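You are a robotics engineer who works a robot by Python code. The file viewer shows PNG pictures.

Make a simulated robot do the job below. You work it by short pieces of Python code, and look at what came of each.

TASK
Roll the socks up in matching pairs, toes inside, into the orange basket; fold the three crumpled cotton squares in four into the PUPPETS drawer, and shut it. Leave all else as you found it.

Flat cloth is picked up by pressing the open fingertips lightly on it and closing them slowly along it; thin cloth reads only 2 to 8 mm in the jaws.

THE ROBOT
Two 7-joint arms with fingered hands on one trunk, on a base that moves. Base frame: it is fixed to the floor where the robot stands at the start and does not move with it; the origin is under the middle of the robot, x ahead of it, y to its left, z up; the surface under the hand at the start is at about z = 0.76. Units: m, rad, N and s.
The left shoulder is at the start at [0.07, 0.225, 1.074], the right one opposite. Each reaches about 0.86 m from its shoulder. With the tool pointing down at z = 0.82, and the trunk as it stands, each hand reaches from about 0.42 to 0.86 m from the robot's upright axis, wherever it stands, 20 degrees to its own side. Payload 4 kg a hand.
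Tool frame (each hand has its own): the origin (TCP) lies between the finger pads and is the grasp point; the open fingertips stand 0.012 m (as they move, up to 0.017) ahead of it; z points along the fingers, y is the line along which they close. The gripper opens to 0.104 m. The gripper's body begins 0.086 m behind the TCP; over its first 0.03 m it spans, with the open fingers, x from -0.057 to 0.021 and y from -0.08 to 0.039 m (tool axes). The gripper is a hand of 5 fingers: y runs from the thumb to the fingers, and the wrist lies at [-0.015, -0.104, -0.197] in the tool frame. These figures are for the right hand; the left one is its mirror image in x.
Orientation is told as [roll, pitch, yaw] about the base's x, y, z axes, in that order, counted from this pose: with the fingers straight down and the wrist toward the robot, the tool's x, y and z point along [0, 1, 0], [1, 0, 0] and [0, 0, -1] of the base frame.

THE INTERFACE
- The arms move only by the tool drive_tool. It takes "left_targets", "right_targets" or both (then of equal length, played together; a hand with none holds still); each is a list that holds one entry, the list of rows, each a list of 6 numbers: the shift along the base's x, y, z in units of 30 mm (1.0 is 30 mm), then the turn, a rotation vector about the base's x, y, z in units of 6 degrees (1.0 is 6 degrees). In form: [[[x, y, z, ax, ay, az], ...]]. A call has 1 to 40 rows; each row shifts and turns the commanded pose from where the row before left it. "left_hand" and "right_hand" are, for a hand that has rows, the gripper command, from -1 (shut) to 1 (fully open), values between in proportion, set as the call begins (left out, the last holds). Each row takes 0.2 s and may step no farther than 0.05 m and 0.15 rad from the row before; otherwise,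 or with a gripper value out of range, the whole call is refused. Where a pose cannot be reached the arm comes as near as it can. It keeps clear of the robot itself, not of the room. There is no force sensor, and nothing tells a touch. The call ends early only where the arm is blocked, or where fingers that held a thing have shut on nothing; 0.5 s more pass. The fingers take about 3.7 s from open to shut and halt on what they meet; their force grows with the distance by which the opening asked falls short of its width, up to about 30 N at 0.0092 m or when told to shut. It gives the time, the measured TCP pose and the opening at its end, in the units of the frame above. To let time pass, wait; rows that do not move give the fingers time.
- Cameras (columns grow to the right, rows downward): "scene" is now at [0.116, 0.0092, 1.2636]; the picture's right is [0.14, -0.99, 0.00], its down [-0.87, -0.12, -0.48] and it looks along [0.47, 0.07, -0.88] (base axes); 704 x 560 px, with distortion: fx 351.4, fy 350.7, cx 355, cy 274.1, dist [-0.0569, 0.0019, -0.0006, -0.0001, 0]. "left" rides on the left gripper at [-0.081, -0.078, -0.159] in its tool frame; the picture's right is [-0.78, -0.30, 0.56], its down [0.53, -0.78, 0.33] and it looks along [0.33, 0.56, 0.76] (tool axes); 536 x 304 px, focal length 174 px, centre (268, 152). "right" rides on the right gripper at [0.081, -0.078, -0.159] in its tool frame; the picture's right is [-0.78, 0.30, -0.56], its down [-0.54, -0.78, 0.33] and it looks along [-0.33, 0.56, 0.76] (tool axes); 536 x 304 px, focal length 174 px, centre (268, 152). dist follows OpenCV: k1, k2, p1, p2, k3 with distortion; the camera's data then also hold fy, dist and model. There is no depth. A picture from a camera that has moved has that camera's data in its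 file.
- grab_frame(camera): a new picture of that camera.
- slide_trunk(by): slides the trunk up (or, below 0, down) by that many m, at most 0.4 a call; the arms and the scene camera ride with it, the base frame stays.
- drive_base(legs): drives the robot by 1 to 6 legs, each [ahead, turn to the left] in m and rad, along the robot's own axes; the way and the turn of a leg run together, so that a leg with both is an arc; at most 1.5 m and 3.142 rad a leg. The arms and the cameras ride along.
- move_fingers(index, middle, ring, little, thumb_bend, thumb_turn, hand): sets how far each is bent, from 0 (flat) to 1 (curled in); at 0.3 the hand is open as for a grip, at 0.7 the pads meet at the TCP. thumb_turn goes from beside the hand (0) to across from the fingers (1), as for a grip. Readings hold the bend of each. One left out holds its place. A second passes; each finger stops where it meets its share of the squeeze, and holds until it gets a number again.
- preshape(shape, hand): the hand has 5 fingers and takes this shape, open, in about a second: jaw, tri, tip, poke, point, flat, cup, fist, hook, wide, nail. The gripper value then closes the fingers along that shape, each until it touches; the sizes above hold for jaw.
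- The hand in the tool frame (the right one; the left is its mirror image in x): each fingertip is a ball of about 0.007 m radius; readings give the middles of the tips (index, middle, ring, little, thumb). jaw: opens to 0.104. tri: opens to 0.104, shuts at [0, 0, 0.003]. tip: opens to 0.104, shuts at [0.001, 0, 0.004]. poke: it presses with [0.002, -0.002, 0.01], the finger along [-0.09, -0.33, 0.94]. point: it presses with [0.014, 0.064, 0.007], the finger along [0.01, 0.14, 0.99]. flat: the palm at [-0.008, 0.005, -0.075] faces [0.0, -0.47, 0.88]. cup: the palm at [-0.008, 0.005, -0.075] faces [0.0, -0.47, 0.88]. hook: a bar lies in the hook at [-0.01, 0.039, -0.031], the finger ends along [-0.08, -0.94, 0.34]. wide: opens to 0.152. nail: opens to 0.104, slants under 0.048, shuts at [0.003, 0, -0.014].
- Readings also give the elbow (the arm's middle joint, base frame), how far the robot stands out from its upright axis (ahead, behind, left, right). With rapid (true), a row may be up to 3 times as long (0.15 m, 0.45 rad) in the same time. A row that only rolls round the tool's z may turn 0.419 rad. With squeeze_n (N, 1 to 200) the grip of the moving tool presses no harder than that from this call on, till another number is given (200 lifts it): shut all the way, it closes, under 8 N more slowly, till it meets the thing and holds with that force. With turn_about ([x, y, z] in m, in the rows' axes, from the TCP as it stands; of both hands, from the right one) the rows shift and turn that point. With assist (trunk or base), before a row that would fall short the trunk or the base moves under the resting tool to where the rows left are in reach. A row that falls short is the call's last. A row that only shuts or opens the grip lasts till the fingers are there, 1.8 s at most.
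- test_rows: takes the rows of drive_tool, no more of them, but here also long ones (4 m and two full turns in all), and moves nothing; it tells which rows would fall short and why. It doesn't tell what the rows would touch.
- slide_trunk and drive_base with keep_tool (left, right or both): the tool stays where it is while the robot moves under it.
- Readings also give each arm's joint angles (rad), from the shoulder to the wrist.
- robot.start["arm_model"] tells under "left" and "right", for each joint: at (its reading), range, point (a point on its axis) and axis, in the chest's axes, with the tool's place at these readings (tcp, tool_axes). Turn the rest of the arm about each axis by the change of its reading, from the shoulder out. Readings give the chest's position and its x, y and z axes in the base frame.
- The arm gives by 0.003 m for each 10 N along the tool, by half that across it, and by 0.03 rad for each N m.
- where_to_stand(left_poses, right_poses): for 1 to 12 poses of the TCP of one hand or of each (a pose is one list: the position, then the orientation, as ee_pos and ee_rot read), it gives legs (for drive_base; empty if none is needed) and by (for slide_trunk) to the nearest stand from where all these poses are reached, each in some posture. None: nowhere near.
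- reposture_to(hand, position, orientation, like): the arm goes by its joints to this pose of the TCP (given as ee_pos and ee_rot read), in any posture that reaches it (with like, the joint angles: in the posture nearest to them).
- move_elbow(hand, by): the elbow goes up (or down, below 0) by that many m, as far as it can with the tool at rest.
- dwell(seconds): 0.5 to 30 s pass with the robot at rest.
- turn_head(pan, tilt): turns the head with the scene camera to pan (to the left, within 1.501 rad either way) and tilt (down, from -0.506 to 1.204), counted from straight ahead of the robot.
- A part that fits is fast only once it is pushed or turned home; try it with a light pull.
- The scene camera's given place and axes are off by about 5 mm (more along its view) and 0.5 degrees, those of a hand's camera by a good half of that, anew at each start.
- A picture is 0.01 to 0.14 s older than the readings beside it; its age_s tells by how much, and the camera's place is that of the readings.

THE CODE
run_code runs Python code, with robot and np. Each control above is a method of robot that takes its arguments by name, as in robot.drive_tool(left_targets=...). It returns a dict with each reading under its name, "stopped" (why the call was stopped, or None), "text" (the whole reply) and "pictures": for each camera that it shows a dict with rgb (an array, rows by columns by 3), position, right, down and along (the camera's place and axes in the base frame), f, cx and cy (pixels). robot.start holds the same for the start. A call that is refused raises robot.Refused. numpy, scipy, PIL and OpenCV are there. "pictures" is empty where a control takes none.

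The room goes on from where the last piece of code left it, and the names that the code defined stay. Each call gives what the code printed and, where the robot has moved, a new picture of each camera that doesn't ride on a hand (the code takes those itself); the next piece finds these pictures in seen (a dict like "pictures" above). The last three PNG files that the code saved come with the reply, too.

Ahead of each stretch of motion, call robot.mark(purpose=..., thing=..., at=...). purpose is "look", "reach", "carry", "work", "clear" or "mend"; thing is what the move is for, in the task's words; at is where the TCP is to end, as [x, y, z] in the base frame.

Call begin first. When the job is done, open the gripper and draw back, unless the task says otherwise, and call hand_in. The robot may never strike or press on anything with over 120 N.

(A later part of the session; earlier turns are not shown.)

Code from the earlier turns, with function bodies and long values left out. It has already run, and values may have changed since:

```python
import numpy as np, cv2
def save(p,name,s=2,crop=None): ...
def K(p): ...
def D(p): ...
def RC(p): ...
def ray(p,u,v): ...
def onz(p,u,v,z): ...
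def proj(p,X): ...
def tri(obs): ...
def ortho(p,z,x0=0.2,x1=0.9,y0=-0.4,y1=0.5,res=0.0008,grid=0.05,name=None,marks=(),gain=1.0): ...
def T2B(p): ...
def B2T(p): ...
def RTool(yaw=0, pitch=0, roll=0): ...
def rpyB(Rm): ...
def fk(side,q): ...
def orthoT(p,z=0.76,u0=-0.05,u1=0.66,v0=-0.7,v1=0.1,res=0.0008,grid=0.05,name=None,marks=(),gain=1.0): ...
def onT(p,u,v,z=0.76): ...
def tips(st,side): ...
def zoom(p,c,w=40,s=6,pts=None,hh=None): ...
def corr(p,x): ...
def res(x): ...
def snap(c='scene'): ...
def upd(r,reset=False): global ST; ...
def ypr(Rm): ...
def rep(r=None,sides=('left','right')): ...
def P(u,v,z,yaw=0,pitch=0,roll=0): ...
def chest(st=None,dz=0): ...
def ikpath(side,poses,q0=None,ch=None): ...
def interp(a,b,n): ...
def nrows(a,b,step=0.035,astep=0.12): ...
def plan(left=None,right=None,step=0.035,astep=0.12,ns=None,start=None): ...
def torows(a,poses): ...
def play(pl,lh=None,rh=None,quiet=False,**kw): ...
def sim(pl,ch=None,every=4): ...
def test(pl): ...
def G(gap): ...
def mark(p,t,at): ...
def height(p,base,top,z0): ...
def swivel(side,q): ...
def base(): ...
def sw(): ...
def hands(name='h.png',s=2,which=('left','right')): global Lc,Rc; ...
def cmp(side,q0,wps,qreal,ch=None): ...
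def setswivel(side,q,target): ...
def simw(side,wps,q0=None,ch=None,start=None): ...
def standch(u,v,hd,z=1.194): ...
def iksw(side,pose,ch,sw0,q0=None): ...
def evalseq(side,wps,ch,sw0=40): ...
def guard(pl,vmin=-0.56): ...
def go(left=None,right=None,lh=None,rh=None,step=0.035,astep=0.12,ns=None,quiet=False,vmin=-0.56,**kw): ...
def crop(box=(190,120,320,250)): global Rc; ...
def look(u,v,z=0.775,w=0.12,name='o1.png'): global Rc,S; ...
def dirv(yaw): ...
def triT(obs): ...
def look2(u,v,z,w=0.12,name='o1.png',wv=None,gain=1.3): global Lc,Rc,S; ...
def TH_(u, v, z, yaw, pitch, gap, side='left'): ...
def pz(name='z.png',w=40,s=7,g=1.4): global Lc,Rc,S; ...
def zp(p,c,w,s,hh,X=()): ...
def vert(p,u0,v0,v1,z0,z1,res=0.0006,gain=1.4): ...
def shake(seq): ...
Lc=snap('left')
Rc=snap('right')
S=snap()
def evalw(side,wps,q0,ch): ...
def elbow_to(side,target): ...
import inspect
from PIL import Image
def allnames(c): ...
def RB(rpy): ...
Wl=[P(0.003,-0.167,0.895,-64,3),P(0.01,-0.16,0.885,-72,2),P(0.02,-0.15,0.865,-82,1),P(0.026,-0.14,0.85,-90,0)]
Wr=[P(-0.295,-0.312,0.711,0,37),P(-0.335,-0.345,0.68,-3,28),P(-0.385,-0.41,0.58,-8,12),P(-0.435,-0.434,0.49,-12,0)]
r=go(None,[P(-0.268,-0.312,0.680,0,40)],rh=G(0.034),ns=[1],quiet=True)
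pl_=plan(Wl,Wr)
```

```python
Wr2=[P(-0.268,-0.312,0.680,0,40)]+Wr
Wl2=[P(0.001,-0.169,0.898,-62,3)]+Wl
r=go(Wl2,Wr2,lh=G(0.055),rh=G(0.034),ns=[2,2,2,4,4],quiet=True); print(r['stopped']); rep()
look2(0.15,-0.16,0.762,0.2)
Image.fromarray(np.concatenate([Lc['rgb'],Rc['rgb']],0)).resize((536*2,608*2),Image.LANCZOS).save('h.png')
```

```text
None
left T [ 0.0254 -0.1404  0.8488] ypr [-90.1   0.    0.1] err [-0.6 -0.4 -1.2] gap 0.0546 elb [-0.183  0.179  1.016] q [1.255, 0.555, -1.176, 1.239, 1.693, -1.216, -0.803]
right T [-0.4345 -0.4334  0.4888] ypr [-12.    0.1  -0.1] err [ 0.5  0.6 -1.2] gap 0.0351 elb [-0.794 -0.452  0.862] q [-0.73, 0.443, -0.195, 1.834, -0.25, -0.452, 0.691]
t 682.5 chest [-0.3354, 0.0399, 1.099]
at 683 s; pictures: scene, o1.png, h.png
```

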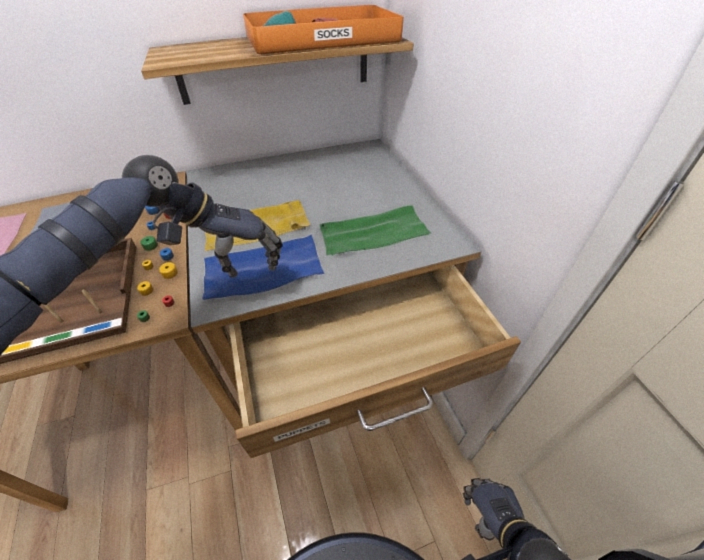

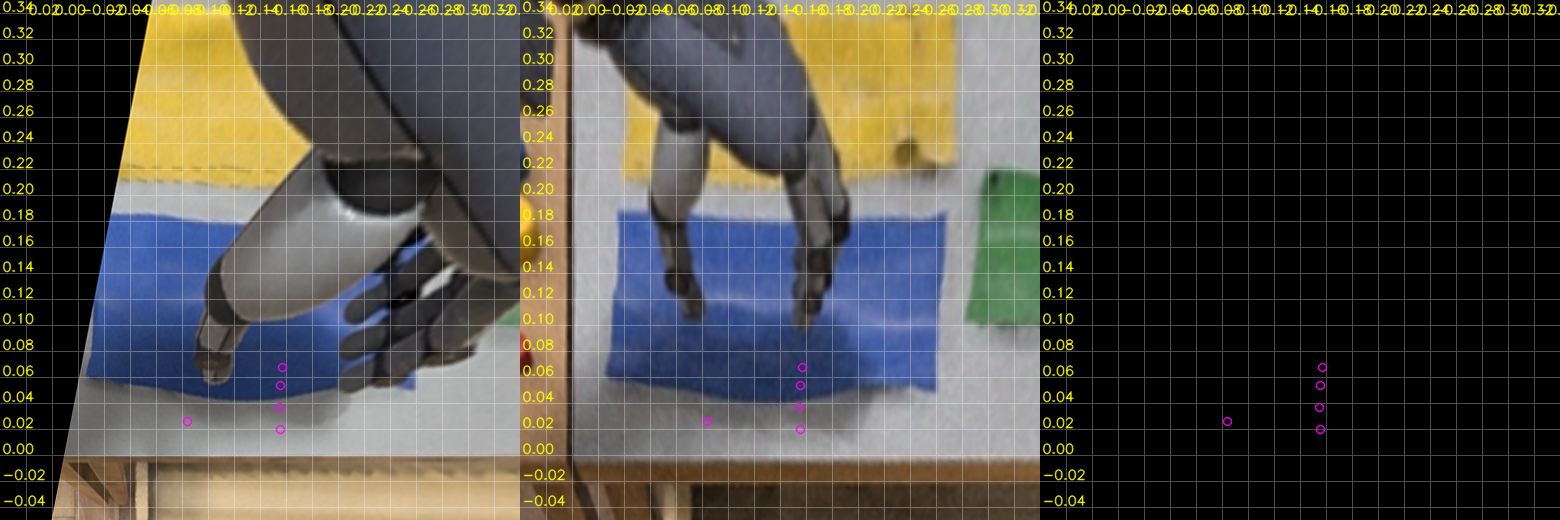

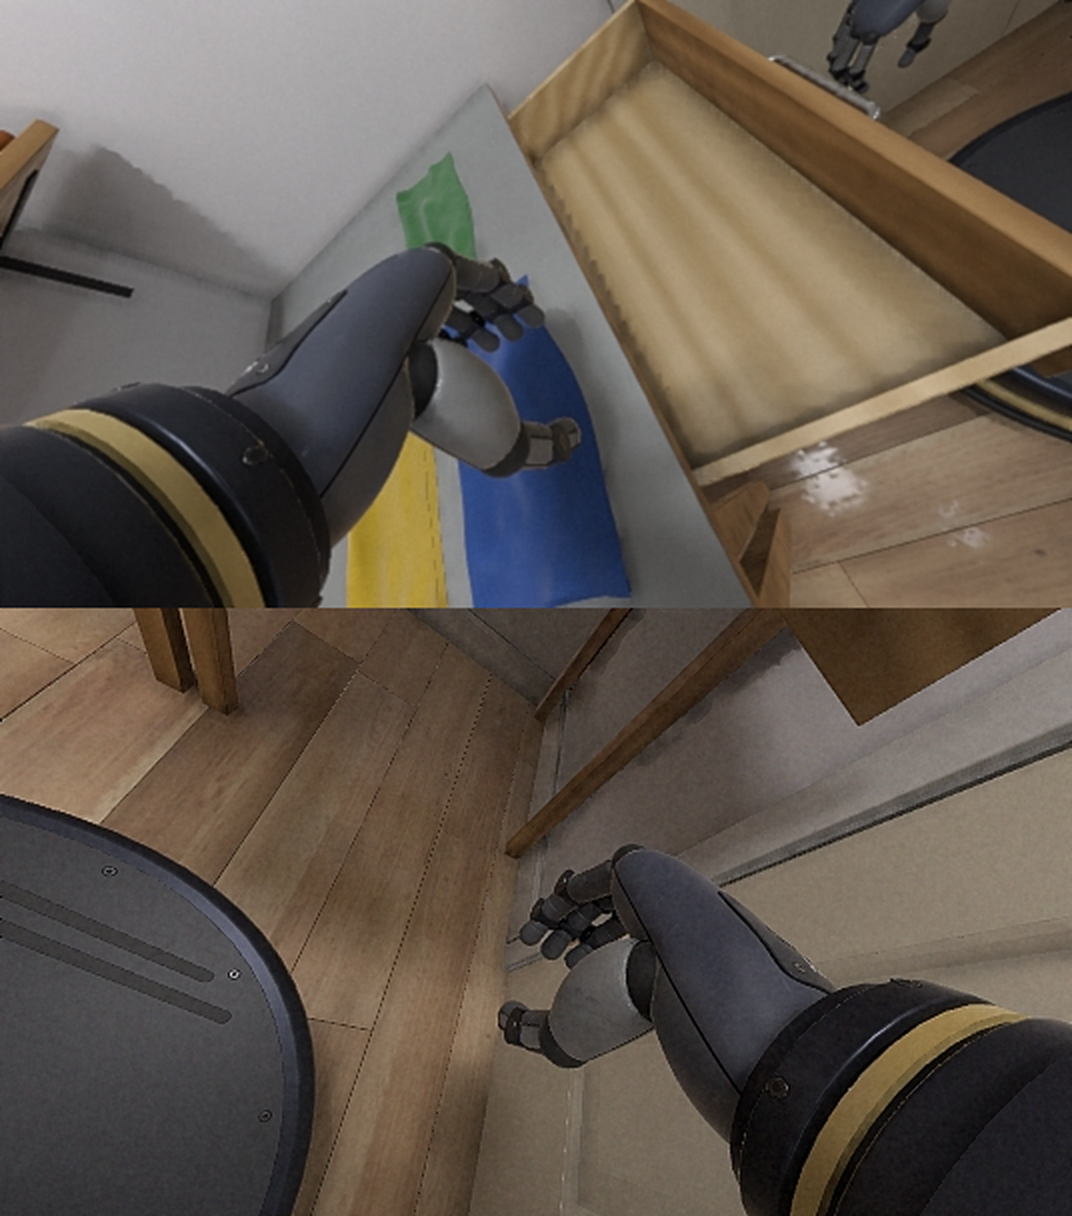

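```python
Ld1,Sd1=Lc,S
mark('reach','blue cotton square',P(0.108,-0.157,0.769,-93,0))
r=robot.drive_base(legs=[[0.085,0]]); upd(r,True); print(r['stopped'],base())
r=go([P(0.108,-0.157,0.80,-93,0)],None,quiet=True); rep()
look2(0.11,-0.16,0.762,0.15); Ld2=Lc
Image.fromarray(np.concatenate([Ld1['rgb'],Ld2['rgb']],0)).resize((536*2,608*2),Image.LANCZOS).save('h.png')
```

```text
None (array([-0.5188, -0.1398]), -12.1)
left T [ 0.1083 -0.1568  0.7992] ypr [-92.8  -0.    0.1] err [ 0.3  0.2 -0.8] gap 0.0546 elb [-0.105  0.153  0.993] q [1.176, 0.525, -1.175, 1.171, 1.688, -1.185, -0.927]
right T [-0.3517 -0.4516  0.4891] ypr [-12.    0.1  -0.1] err [ 0.3  0.  -0.1] gap 0.0351 elb [-0.711 -0.47   0.863] q [-0.731, 0.443, -0.194, 1.836, -0.25, -0.452, 0.691]
t 685.0 chest [-0.2507, 0.0478, 1.099]
at 685 s; pictures: scene, o1.png, h.png
```

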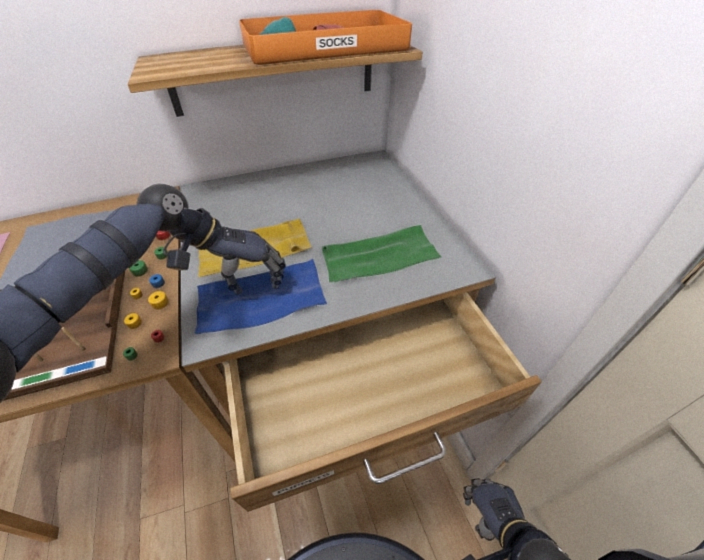

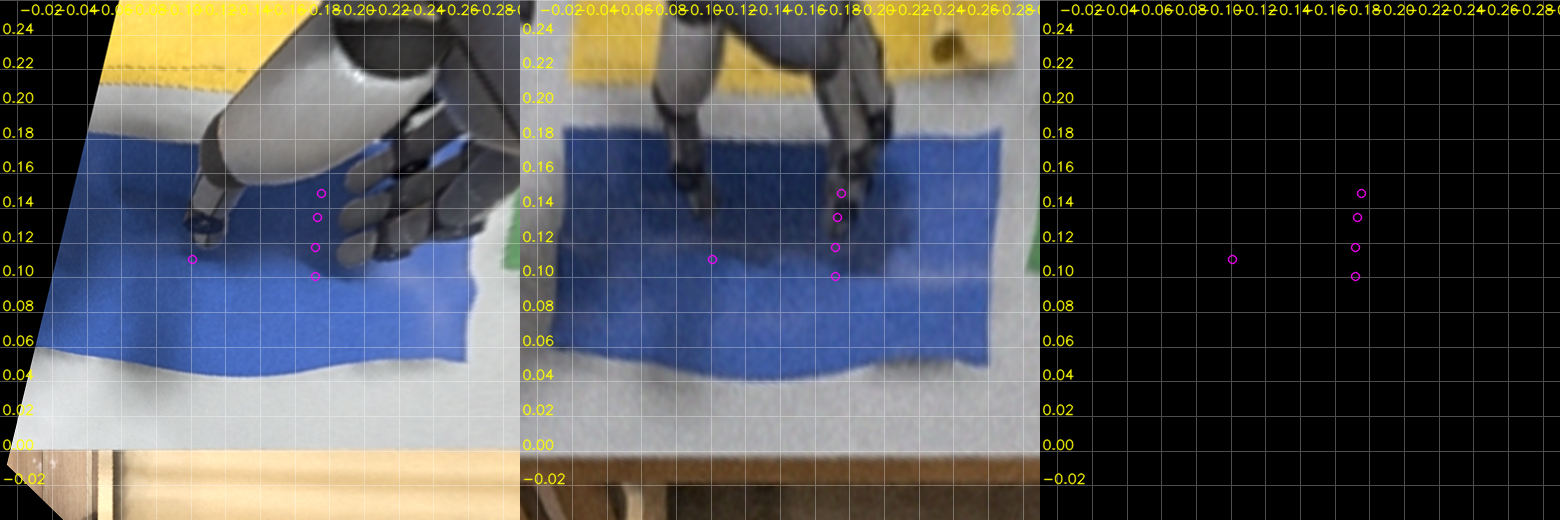

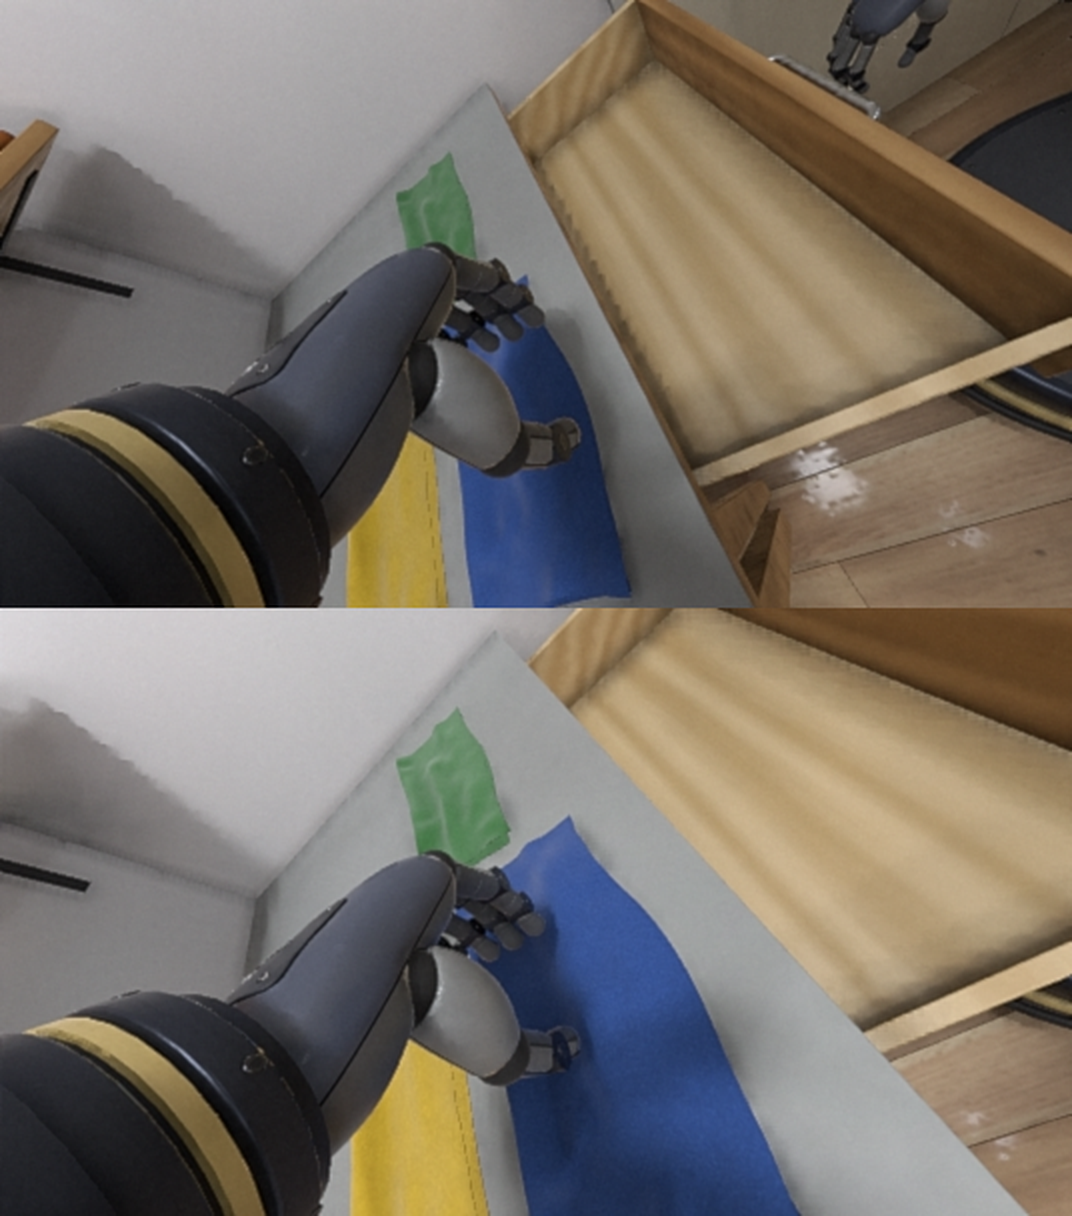

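```python
for h in (0.64,0.65,0.66,0.67):
    print(h,'front',[onT(Ld1,*p,h)[:2].round(4).tolist() for p in [(327.5,31),(502.5,169)]],[onT(Ld2,*p,h)[:2].round(4).tolist() for p in [(375,2),(535,71)]])
    print('   right',[onT(Ld1,*p,h)[1].round(4) for p in [(272.5,76.5),(327.5,31)]],[onT(Ld2,*p,h)[1].round(4) for p in [(290,49),(335,3)]], [onT(S,*p,h)[1].round(4) for p in [(460,322),(500,380)]])
for h in (0.715,0.725,0.735):
    print(h,'top inner front',[onT(Ld1,*p,h)[:2].round(4).tolist() for p in [(319,1),(535,147)]],[onT(S,*p,h)[:2].round(4).tolist() for p in [(257,478),(528,378)]])
    print('   left wall inner',[onT(Ld1,*p,h)[:2].round(4).tolist() for p in [(347,234),(535,160)]],[onT(S,*p,h)[:2].round(4).tolist() for p in [(239,361),(255,477)]])
```

```text
0.64 front [[-0.2104, -0.57], [-0.2135, -0.0818]] [[-0.2235, -0.4701], [-0.2152, -0.1646]]
   right [np.float64(-0.5772), np.float64(-0.57)] [np.float64(-0.5623), np.float64(-0.5752)] [np.float64(-0.5808), np.float64(-0.5813)]
0.65 front [[-0.2062, -0.5562], [-0.2092, -0.0812]] [[-0.2155, -0.4576], [-0.2075, -0.1617]]
   right [np.float64(-0.5632), np.float64(-0.5562)] [np.float64(-0.547), np.float64(-0.5594)] [np.float64(-0.5749), np.float64(-0.5753)]
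0.66 front [[-0.202, -0.5424], [-0.2049, -0.0807]] [[-0.2075, -0.4451], [-0.1998, -0.1589]]
   right [np.float64(-0.5492), np.float64(-0.5424)] [np.float64(-0.5316), np.float64(-0.5437)] [np.float64(-0.5689), np.float64(-0.5693)]
0.67 front [[-0.1978, -0.5285], [-0.2007, -0.0801]] [[-0.1996, -0.4327], [-0.1921, -0.156]]
   right [np.float64(-0.5351), np.float64(-0.5285)] [np.float64(-0.5162), np.float64(-0.5279)] [np.float64(-0.5629), np.float64(-0.5633)]
0.715 top inner front [[-0.2202, -0.5884], [-0.2153, -0.0849]] [[-0.2092, -0.0905], [-0.2105, -0.5882]]
   left wall inner [[0.0017, -0.076], [-0.2057, -0.0742]] [[0.0055, -0.0908], [-0.2069, -0.0878]]
0.725 top inner front [[-0.2146, -0.5704], [-0.2099, -0.0841]] [[-0.2123, -0.0921], [-0.2135, -0.5813]]
   left wall inner [[-0.0003, -0.0755], [-0.2006, -0.0737]] [[-0.0012, -0.0924], [-0.21, -0.0894]]
0.735 top inner front [[-0.209, -0.5523], [-0.2044, -0.0833]] [[-0.2154, -0.0936], [-0.2166, -0.5745]]
   left wall inner [[-0.0023, -0.075], [-0.1955, -0.0733]] [[-0.0079, -0.0939], [-0.2131, -0.091]]
at 685 s; pictures: none, as the robot has not moved
```

```python
ZD=0.643
pb=(0.107,-0.157)
r=go([P(*pb,0.782,-93,0),P(*pb,0.7705,-93,0)],None,ns=[1,2],quiet=True); rep()
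mark('work','blue cotton square',P(*pb,0.83,-93,0))
r=go([P(*pb,0.770,-93,0)],None,lh=-1,ns=[10],quiet=True,squeeze_n=20); rep()
r=go([P(*pb,0.83,-93,0)],None,step=0.015,quiet=True); rep()
look2(0.11,-0.16,0.762,0.15)
s=S['rgb'][220:350,170:350].astype(float)
s=np.clip((s/255)**0.7*255*1.1,0,255).astype(np.uint8)
Image.fromarray(s).resize((1080,780),Image.LANCZOS).save('s.png')
Image.fromarray(Lc['rgb']).resize((536*2,608),Image.LANCZOS).save('h.png')
```

```text
left T [ 0.1079 -0.1575  0.7723] ypr [-92.7   0.2   0.2] err [ 0.9 -0.5  1.8] gap 0.0546 elb [-0.108  0.149  0.98 ] q [1.133, 0.51, -1.173, 1.136, 1.676, -1.15, -0.969]
right T [-0.3519 -0.4515  0.4892] ypr [-12.    0.1  -0.1] err [0.1 0.1 0. ] gap 0.0351 elb [-0.711 -0.47   0.863] q [-0.731, 0.443, -0.194, 1.836, -0.25, -0.452, 0.691]
t 686.0 chest [-0.2511, 0.0478, 1.0991]
left T [ 0.108  -0.1576  0.773 ] ypr [-92.7   0.1   0.2] err [ 1.  -0.6  3. ] gap 0.0 elb [-0.108  0.149  0.981] q [1.134, 0.51, -1.173, 1.138, 1.674, -1.152, -0.965]
right T [-0.3519 -0.4516  0.4892] ypr [-12.    0.1  -0.1] err [ 0.1 -0.   0. ] gap 0.0351 elb [-0.711 -0.47   0.863] q [-0.731, 0.443, -0.194, 1.836, -0.25, -0.452, 0.691]
t 690.6 chest [-0.2512, 0.0476, 1.099]
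left T [ 0.1077 -0.1566  0.8305] ypr [-92.7  -0.    0.1] err [0.7 0.4 0.5] gap 0.0 elb [-0.101  0.157  1.007] q [1.223, 0.541, -1.169, 1.206, 1.7, -1.223, -0.881]
right T [-0.3517 -0.4516  0.4891] ypr [-12.    0.1  -0.1] err [ 0.3  0.  -0.1] gap 0.0351 elb [-0.711 -0.47   0.863] q [-0.731, 0.443, -0.194, 1.834, -0.25, -0.452, 0.691]
t 691.9 chest [-0.2505, 0.0478, 1.0993]
at 692 s; pictures: scene, o1.png, s.png, h.png
```

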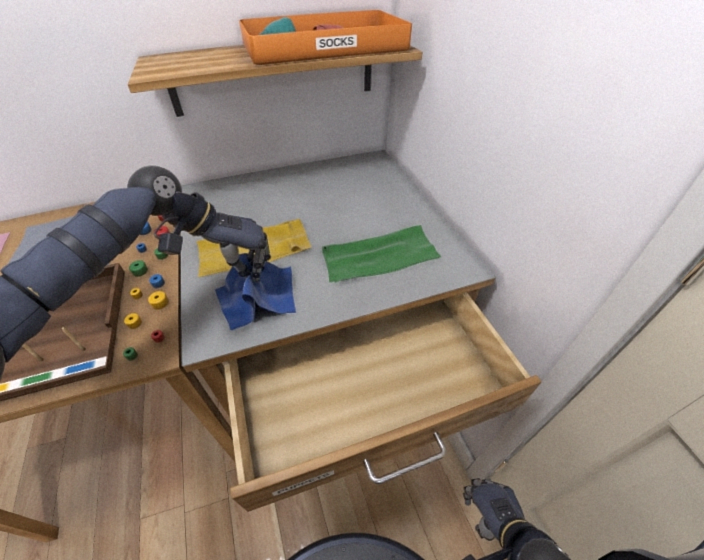

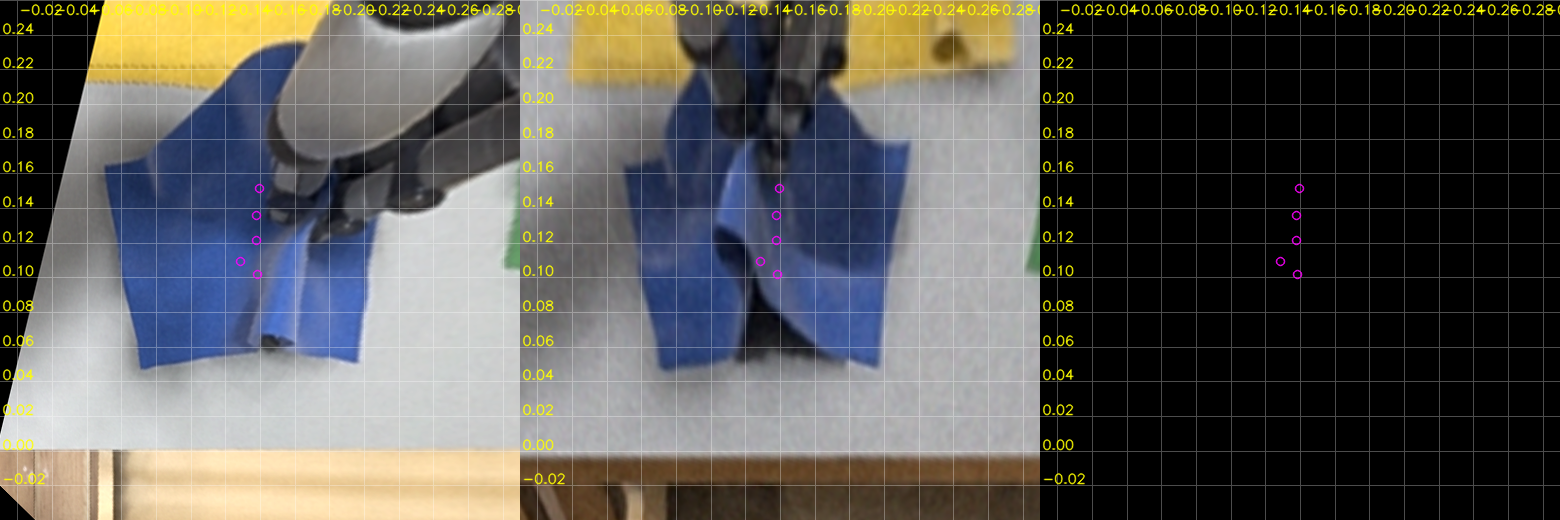

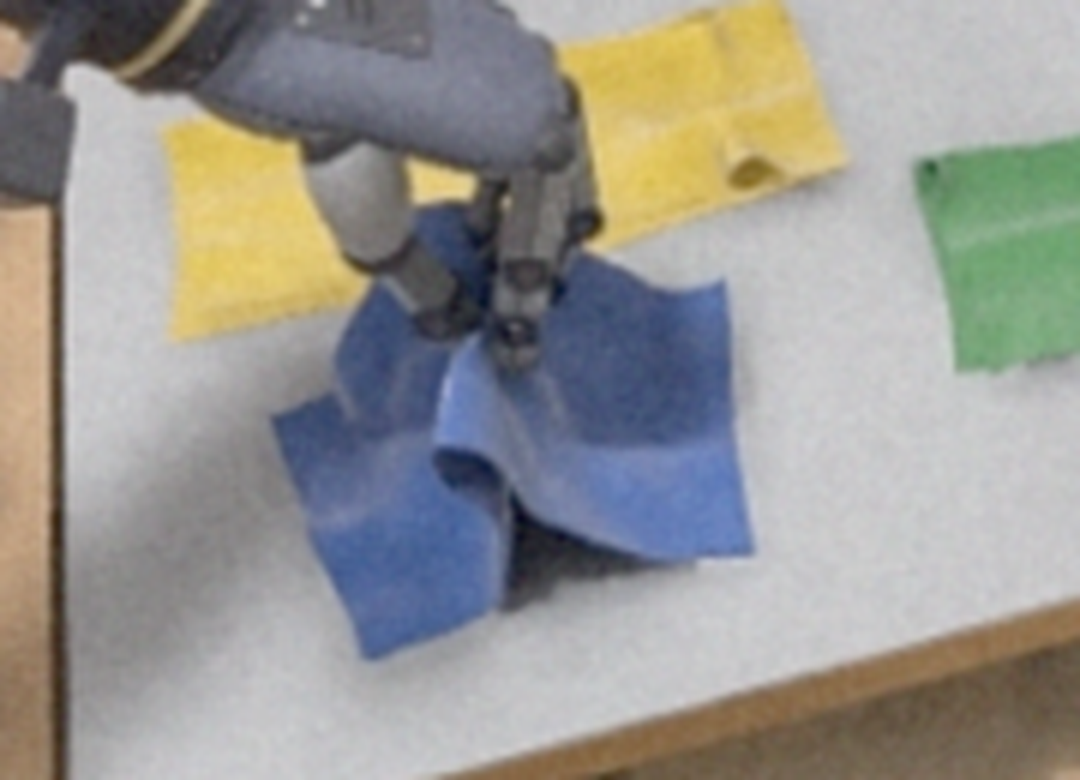

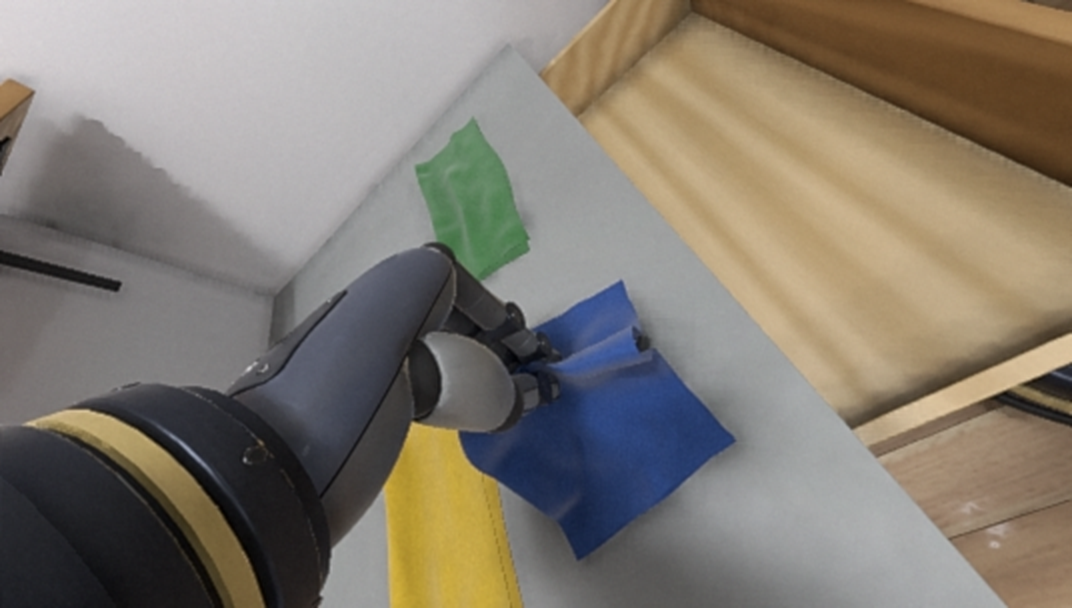

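```python
mark('carry','blue cotton square',P(-0.105,-0.12,0.87,-90,0))
Wl=[P(0.10,-0.155,0.895,-92,0),P(0.05,-0.145,0.915,-91,0),P(-0.07,-0.127,0.905,-90,0),P(-0.105,-0.12,0.87,-90,0)]
simw('left',Wl)
r=go(Wl,None,step=0.025,quiet=True); rep()
look2(-0.1,-0.16,0.645,0.15)
Image.fromarray(Lc['rgb']).resize((536*2,608),Image.LANCZOS).save('h.png')
```

```text
[ 0.1   -0.155  0.895] [-92.  -0.   0.] q [ 1.32  0.57 -1.15  1.28  1.72 -1.3  -0.77] sw 69.7 elb [-0.1   0.17  1.03] minv 0.159 wr [ 0.12 -0.05  1.09] 
  [ 0.05  -0.145  0.915] [-91.  -0.   0.] q [ 1.31  0.69 -1.14  1.56  1.71 -1.28 -0.59] sw 71.2 elb [-0.11  0.2   1.04] minv 0.175 wr [ 0.07 -0.04  1.11] 
  [-0.07  -0.127  0.905] [-90.  -0.   0.] q [ 1.23  0.91 -1.14  2.07  1.62 -1.18 -0.27] sw 75.3 elb [-0.15  0.27  1.03] minv 0.211 wr [-0.06 -0.02  1.1 ] 
  [-0.105 -0.12   0.87 ] [-90.  -0.   0.] q [ 1.14  0.97 -1.18  2.2   1.52 -1.09 -0.21] sw 77.6 elb [-0.17  0.28  1.02] minv 0.270 wr [-0.09 -0.02  1.07] 
left T [-0.1051 -0.1202  0.8702] ypr [-90.   -0.3  -0.1] err [-0.1 -0.2  0.2] gap 0.0 elb [-0.167  0.281  1.022] q [1.143, 0.969, -1.183, 2.197, 1.522, -1.103, -0.211]
right T [-0.3517 -0.4516  0.4891] ypr [-12.    0.1  -0.1] err [ 0.3  0.  -0.1] gap 0.0351 elb [-0.712 -0.471  0.863] q [-0.731, 0.443, -0.194, 1.838, -0.25, -0.452, 0.691]
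t 694.9 chest [-0.2506, 0.0478, 1.0988]
at 695 s; pictures: scene, o1.png, h.png
```

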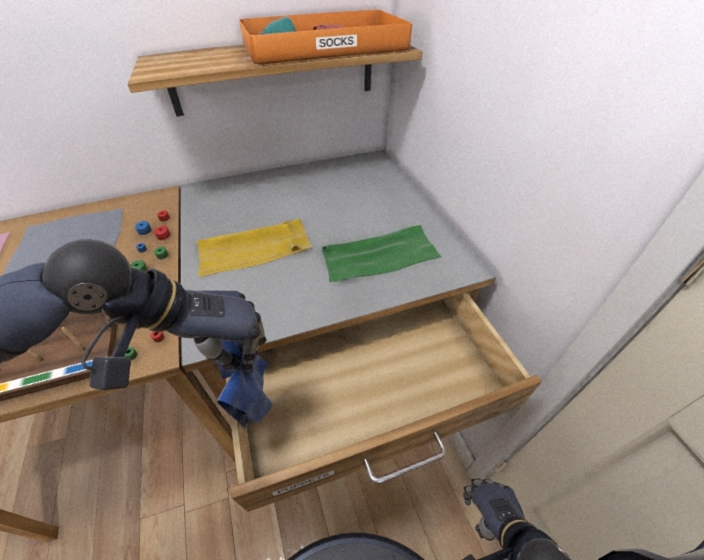

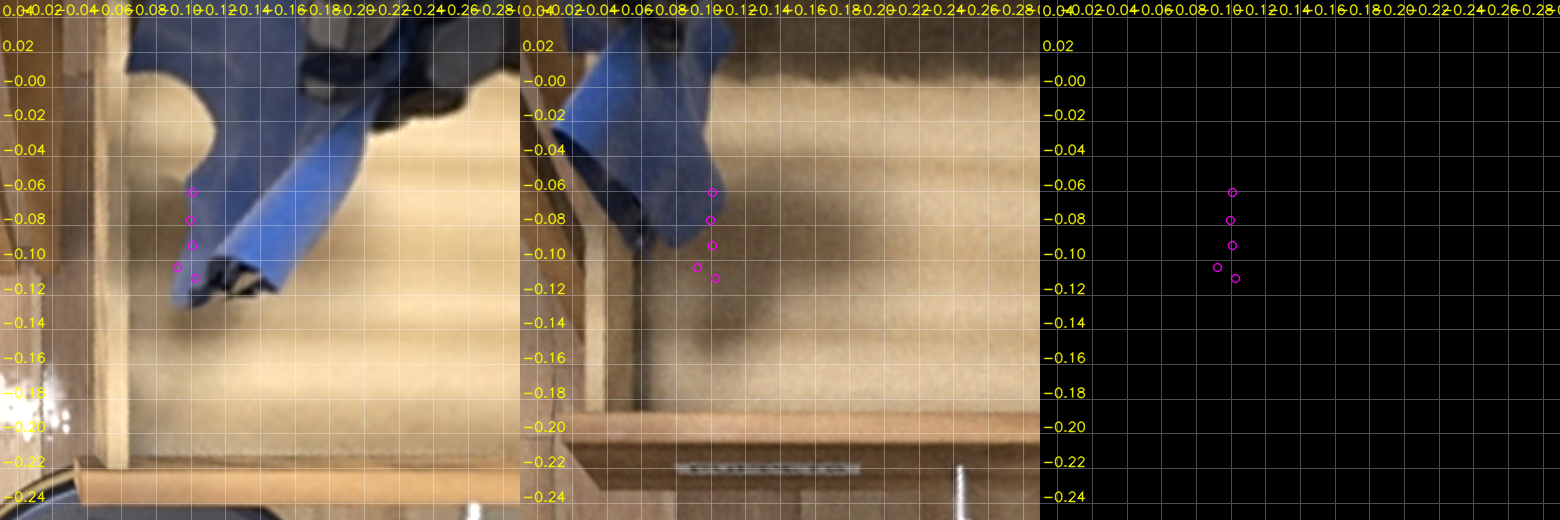

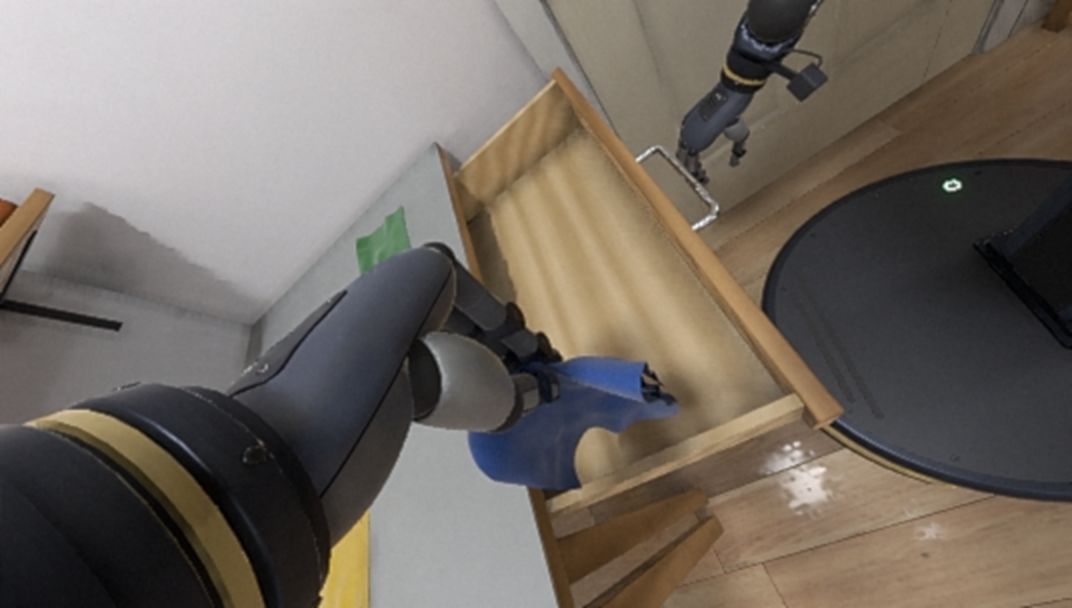

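```python
s=S['rgb'][310:440,190:300].astype(float)
s=np.clip((s/255)**0.55*255*1.1,0,255).astype(np.uint8)
a=Lc['rgb'][150:280,220:360].astype(float)
a=np.clip((a/255)**0.6*255*1.1,0,255).astype(np.uint8)
Image.fromarray(np.concatenate([s,a],1)).resize((250*6,130*6),Image.LANCZOS).save('s.png')
```

```text
at 695 s; pictures: s.png
```

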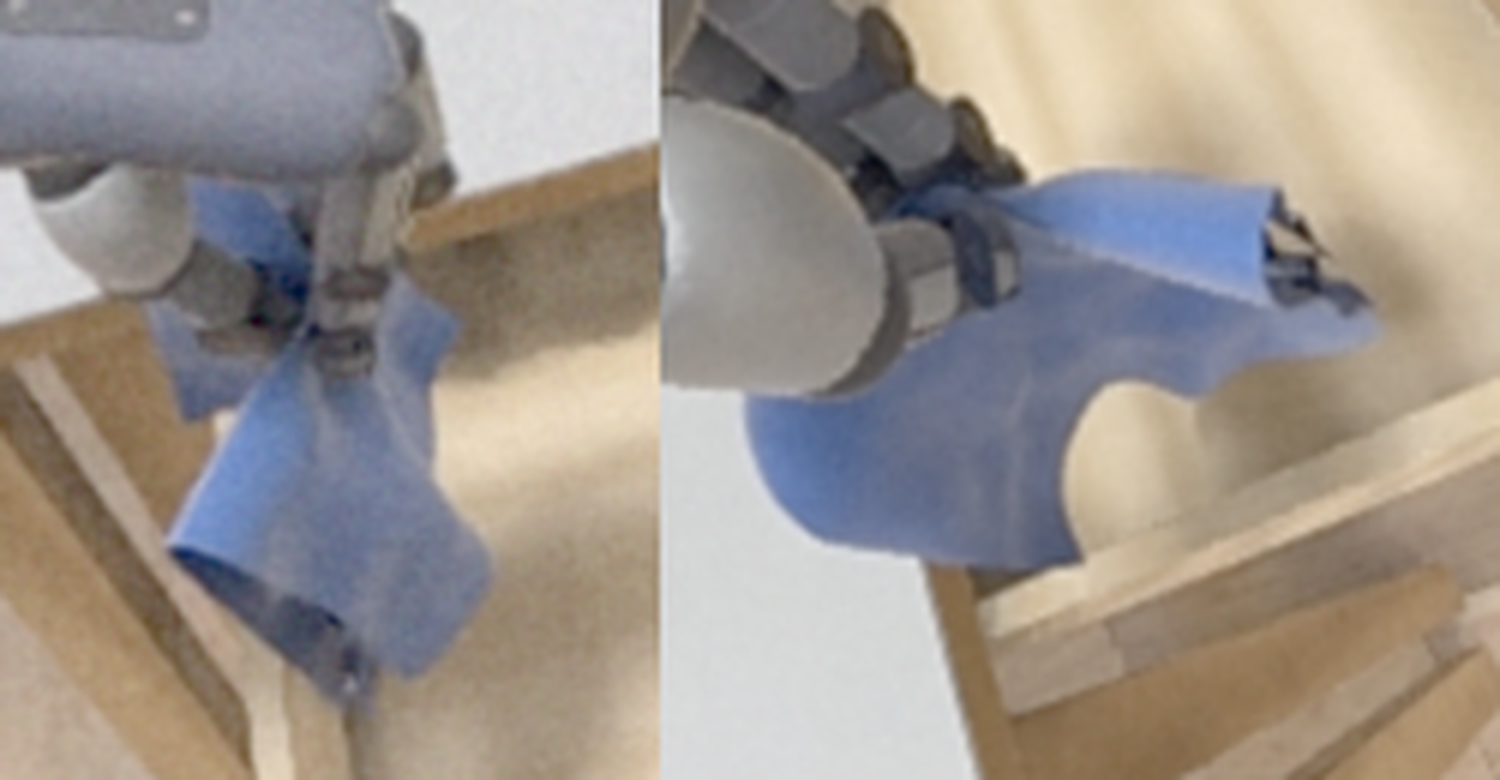

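```python
mark('carry','blue cotton square',P(-0.105,-0.24,0.668,-90,-8))
Wl=[P(-0.105,-0.128,0.82,-90,0),P(-0.105,-0.13,0.782,-90,0),P(-0.105,-0.16,0.745,-90,0),P(-0.105,-0.205,0.70,-90,-4),P(-0.105,-0.24,0.669,-90,-8)]
simw('left',Wl)
r=go(Wl,None,step=0.018,quiet=True); rep()
look2(-0.1,-0.18,0.647,0.13)
Image.fromarray(Lc['rgb']).resize((536*2,608),Image.LANCZOS).save('h.png')
```

```text
[-0.105 -0.128  0.82 ] [-90.  -0.   0.] q [ 1.05  0.94 -1.25  2.16  1.41 -1.01 -0.24] sw 78.4 elb [-0.17  0.28  1.  ] minv 0.276 wr [-0.09 -0.02  1.02] 
  [-0.105 -0.13   0.782] [-90.  -0.   0.] q [ 0.98  0.93 -1.29  2.12  1.34 -0.95 -0.27] sw 79.1 elb [-0.18  0.27  0.99] minv 0.273 wr [-0.09 -0.03  0.98] 
  [-0.105 -0.16   0.745] [-90.  -0.   0.] q [ 0.94  0.82 -1.33  2.03  1.23 -0.91 -0.24] sw 77.0 elb [-0.17  0.25  0.96] minv 0.245 wr [-0.09 -0.06  0.94] 
  [-0.105 -0.205  0.7  ] [-90.  -4.   0.] q [ 0.92  0.62 -1.4   1.87  1.1  -0.95 -0.17] sw 73.3 elb [-0.15  0.19  0.93] minv 0.189 wr [-0.09 -0.11  0.9 ] 
  [-0.105 -0.24   0.669] [-90.  -8.   0.] q [ 0.92  0.46 -1.44  1.72  1.04 -0.98 -0.13] sw 70.8 elb [-0.14  0.14  0.92] minv 0.140 wr [-0.09 -0.16  0.88] 
left T [-0.1047 -0.2395  0.6693] ypr [-90.2  -8.1   0. ] err [0.3 0.5 0.3] gap 0.0 elb [-0.14   0.14   0.916] q [0.916, 0.463, -1.44, 1.723, 1.037, -0.988, -0.138]
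right T [-0.3518 -0.4515  0.4891] ypr [-12.    0.1  -0.1] err [ 0.3  0.1 -0.1] gap 0.0351 elb [-0.711 -0.47   0.863] q [-0.731, 0.443, -0.194, 1.838, -0.25, -0.452, 0.691]
t 699.2 chest [-0.2508, 0.048, 1.0987]
at 699 s; pictures: scene, o1.png, h.png
```

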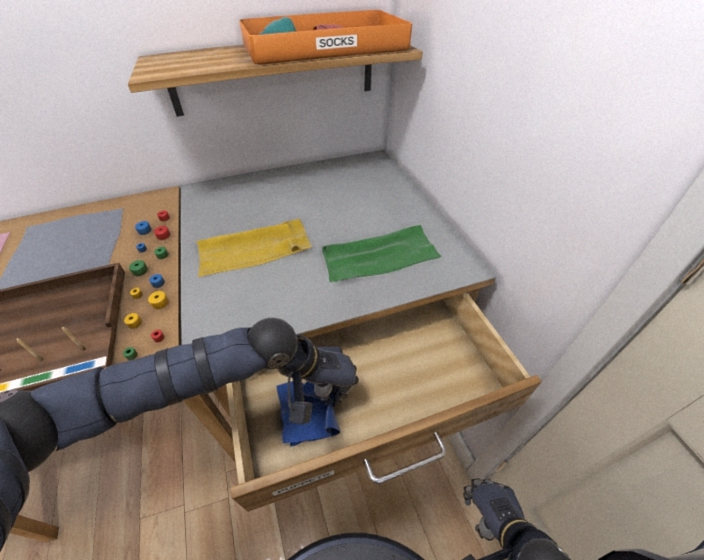

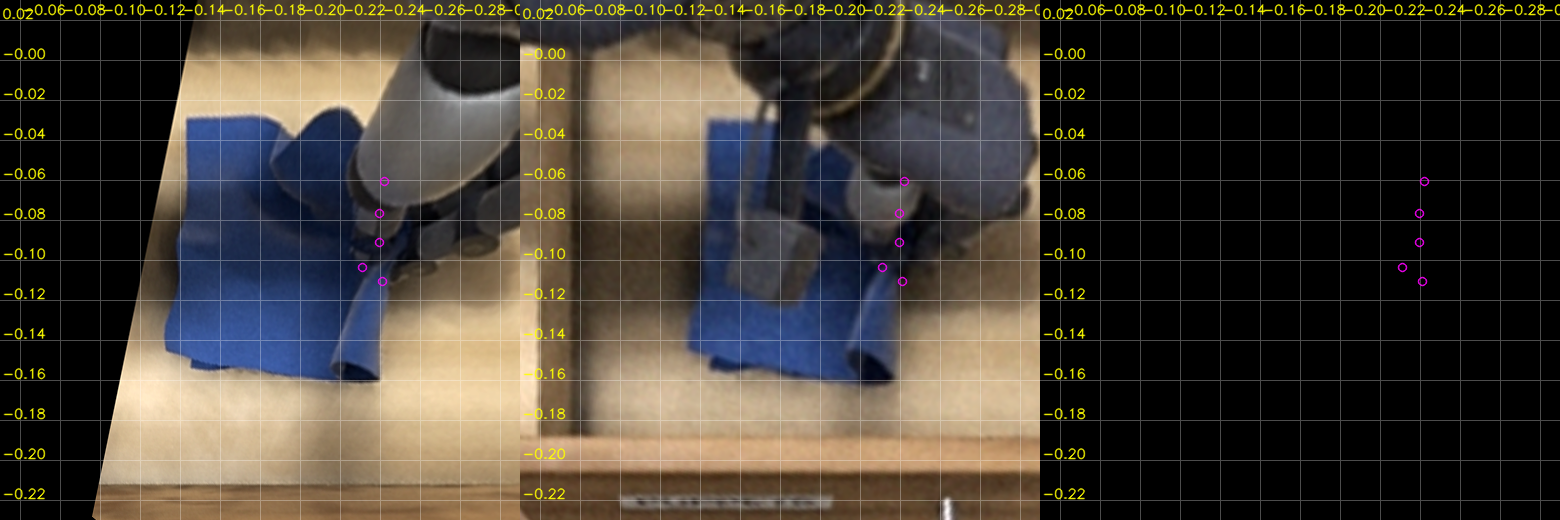

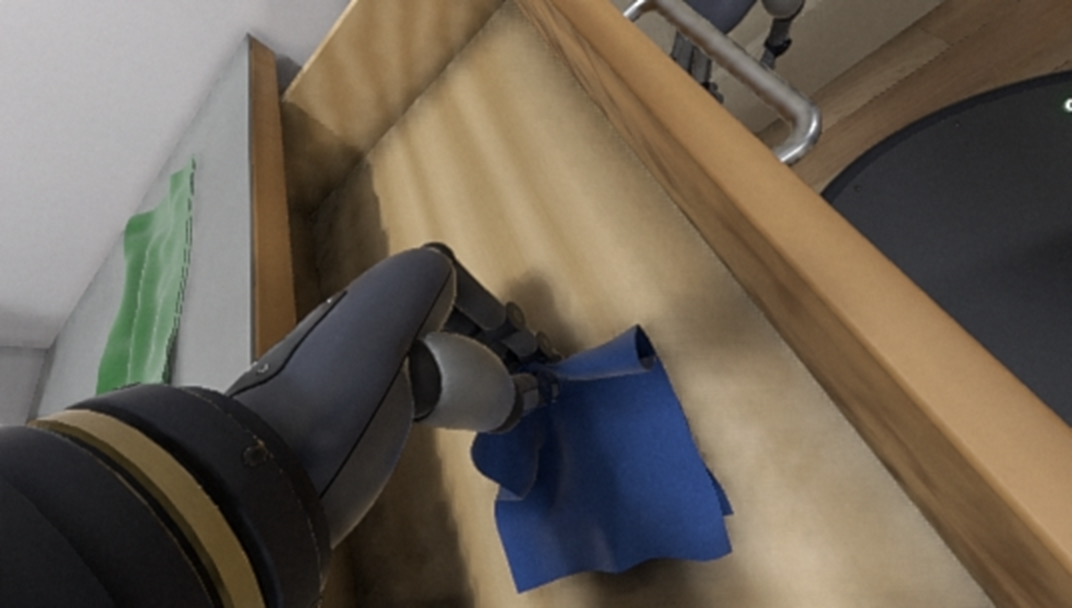

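```python
mark('work','blue cotton square',P(-0.105,-0.252,0.665,-90,-42))
Wl=[P(-0.105,-0.252,0.666,-90,-42)]
simw('left',Wl)
r=go(Wl,None,astep=0.1,quiet=True); rep()
look2(-0.1,-0.2,0.647,0.13)
Image.fromarray(Lc['rgb']).resize((536*2,608),Image.LANCZOS).save('h.png')
```

```text
[-0.105 -0.252  0.666] [-90. -42.   0.] q [ 1.08  0.04 -1.59  1.3   1.1  -1.5  -0.05] sw 74.3 elb [-0.12 -0.    0.94] minv -0.003 wr [-0.09 -0.31  0.88] 
left T [-0.1046 -0.2521  0.6671] ypr [-89.9 -42.4  -0.1] err [ 0.4 -0.1  1.1] gap 0.0 elb [-0.122 -0.004  0.944] q [1.082, 0.037, -1.599, 1.299, 1.105, -1.496, -0.047]
right T [-0.3516 -0.4517  0.489 ] ypr [-12.1   0.1  -0.1] err [ 0.4 -0.1 -0.2] gap 0.0351 elb [-0.711 -0.47   0.863] q [-0.73, 0.442, -0.194, 1.834, -0.251, -0.452, 0.691]
t 700.8 chest [-0.2505, 0.0474, 1.0994]
at 701 s; pictures: scene, o1.png, h.png
```

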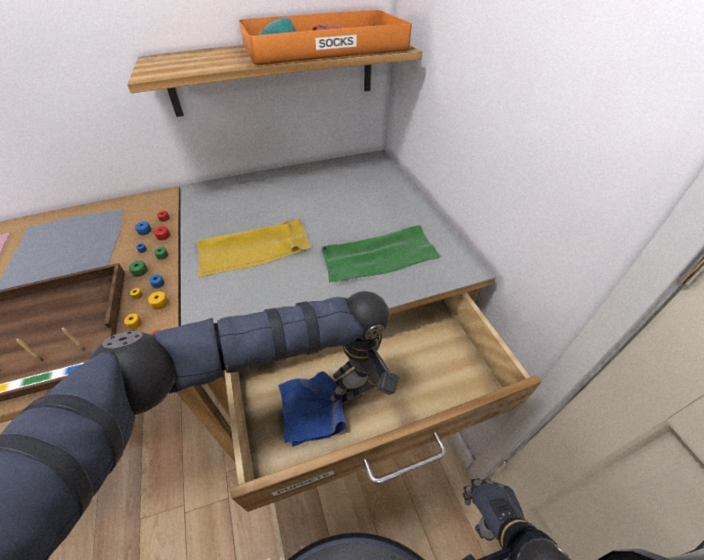

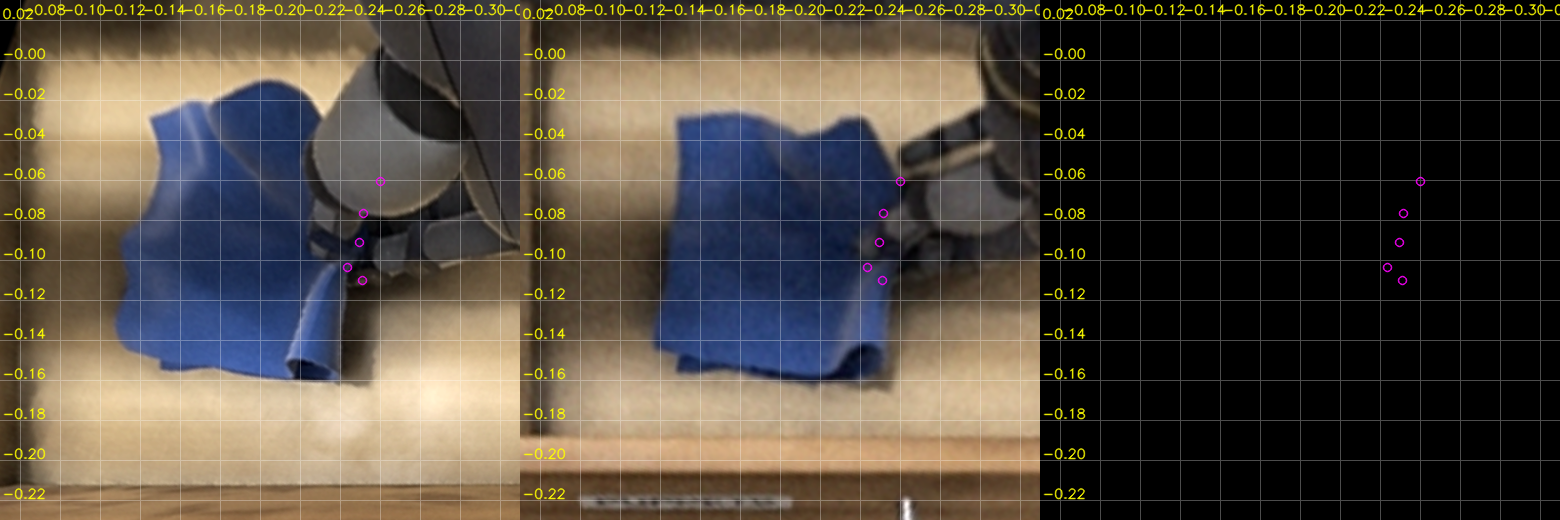

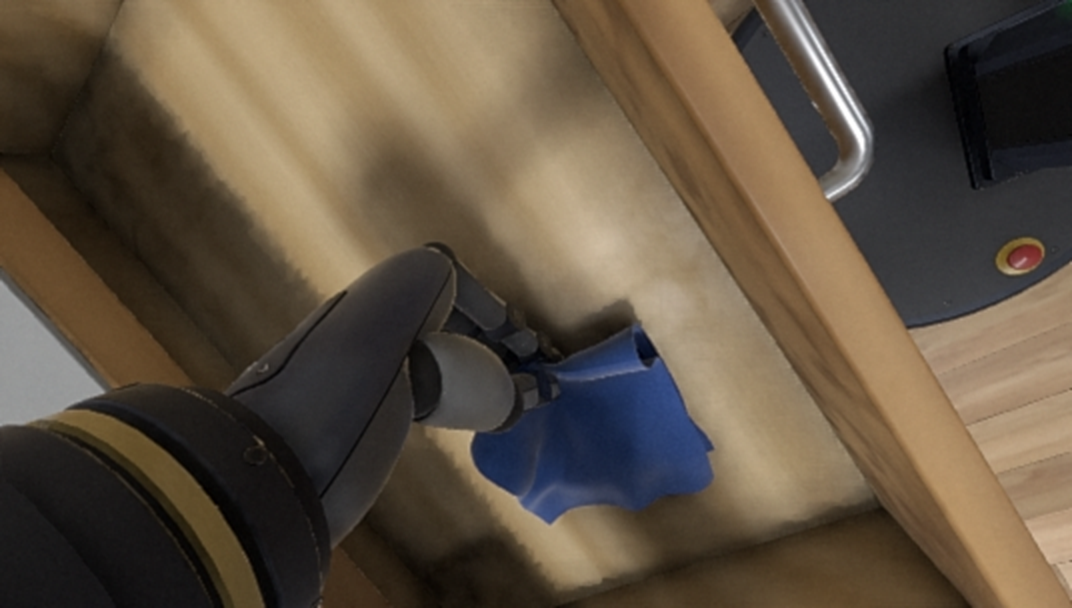

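```python
mark('clear','blue cotton square',P(-0.105,-0.31,0.74,-90,-15))
Wl=[P(-0.105,-0.268,0.669,-90,-40),P(-0.105,-0.30,0.673,-90,-32),P(-0.105,-0.315,0.74,-90,-15)]
r=go(Wl,None,lh=G(0.026),ns=[4,3,3],quiet=True); rep()
look2(-0.1,-0.2,0.647,0.13)
Image.fromarray(Lc['rgb']).resize((536*2,608),Image.LANCZOS).save('h.png')
```

```text
left T [-0.1057 -0.3143  0.7394] ypr [-90.1 -14.8   0.1] err [-0.7  0.7 -0.6] gap 0.026 elb [-0.111  0.046  0.948] q [1.082, 0.194, -1.414, 1.593, 1.096, -1.244, -0.012]
right T [-0.3517 -0.4516  0.489 ] ypr [-12.    0.1  -0.1] err [ 0.3  0.  -0.2] gap 0.0351 elb [-0.712 -0.471  0.862] q [-0.731, 0.443, -0.194, 1.838, -0.25, -0.454, 0.691]
t 703.9 chest [-0.2506, 0.0478, 1.0984]
at 704 s; pictures: scene, o1.png, h.png
```

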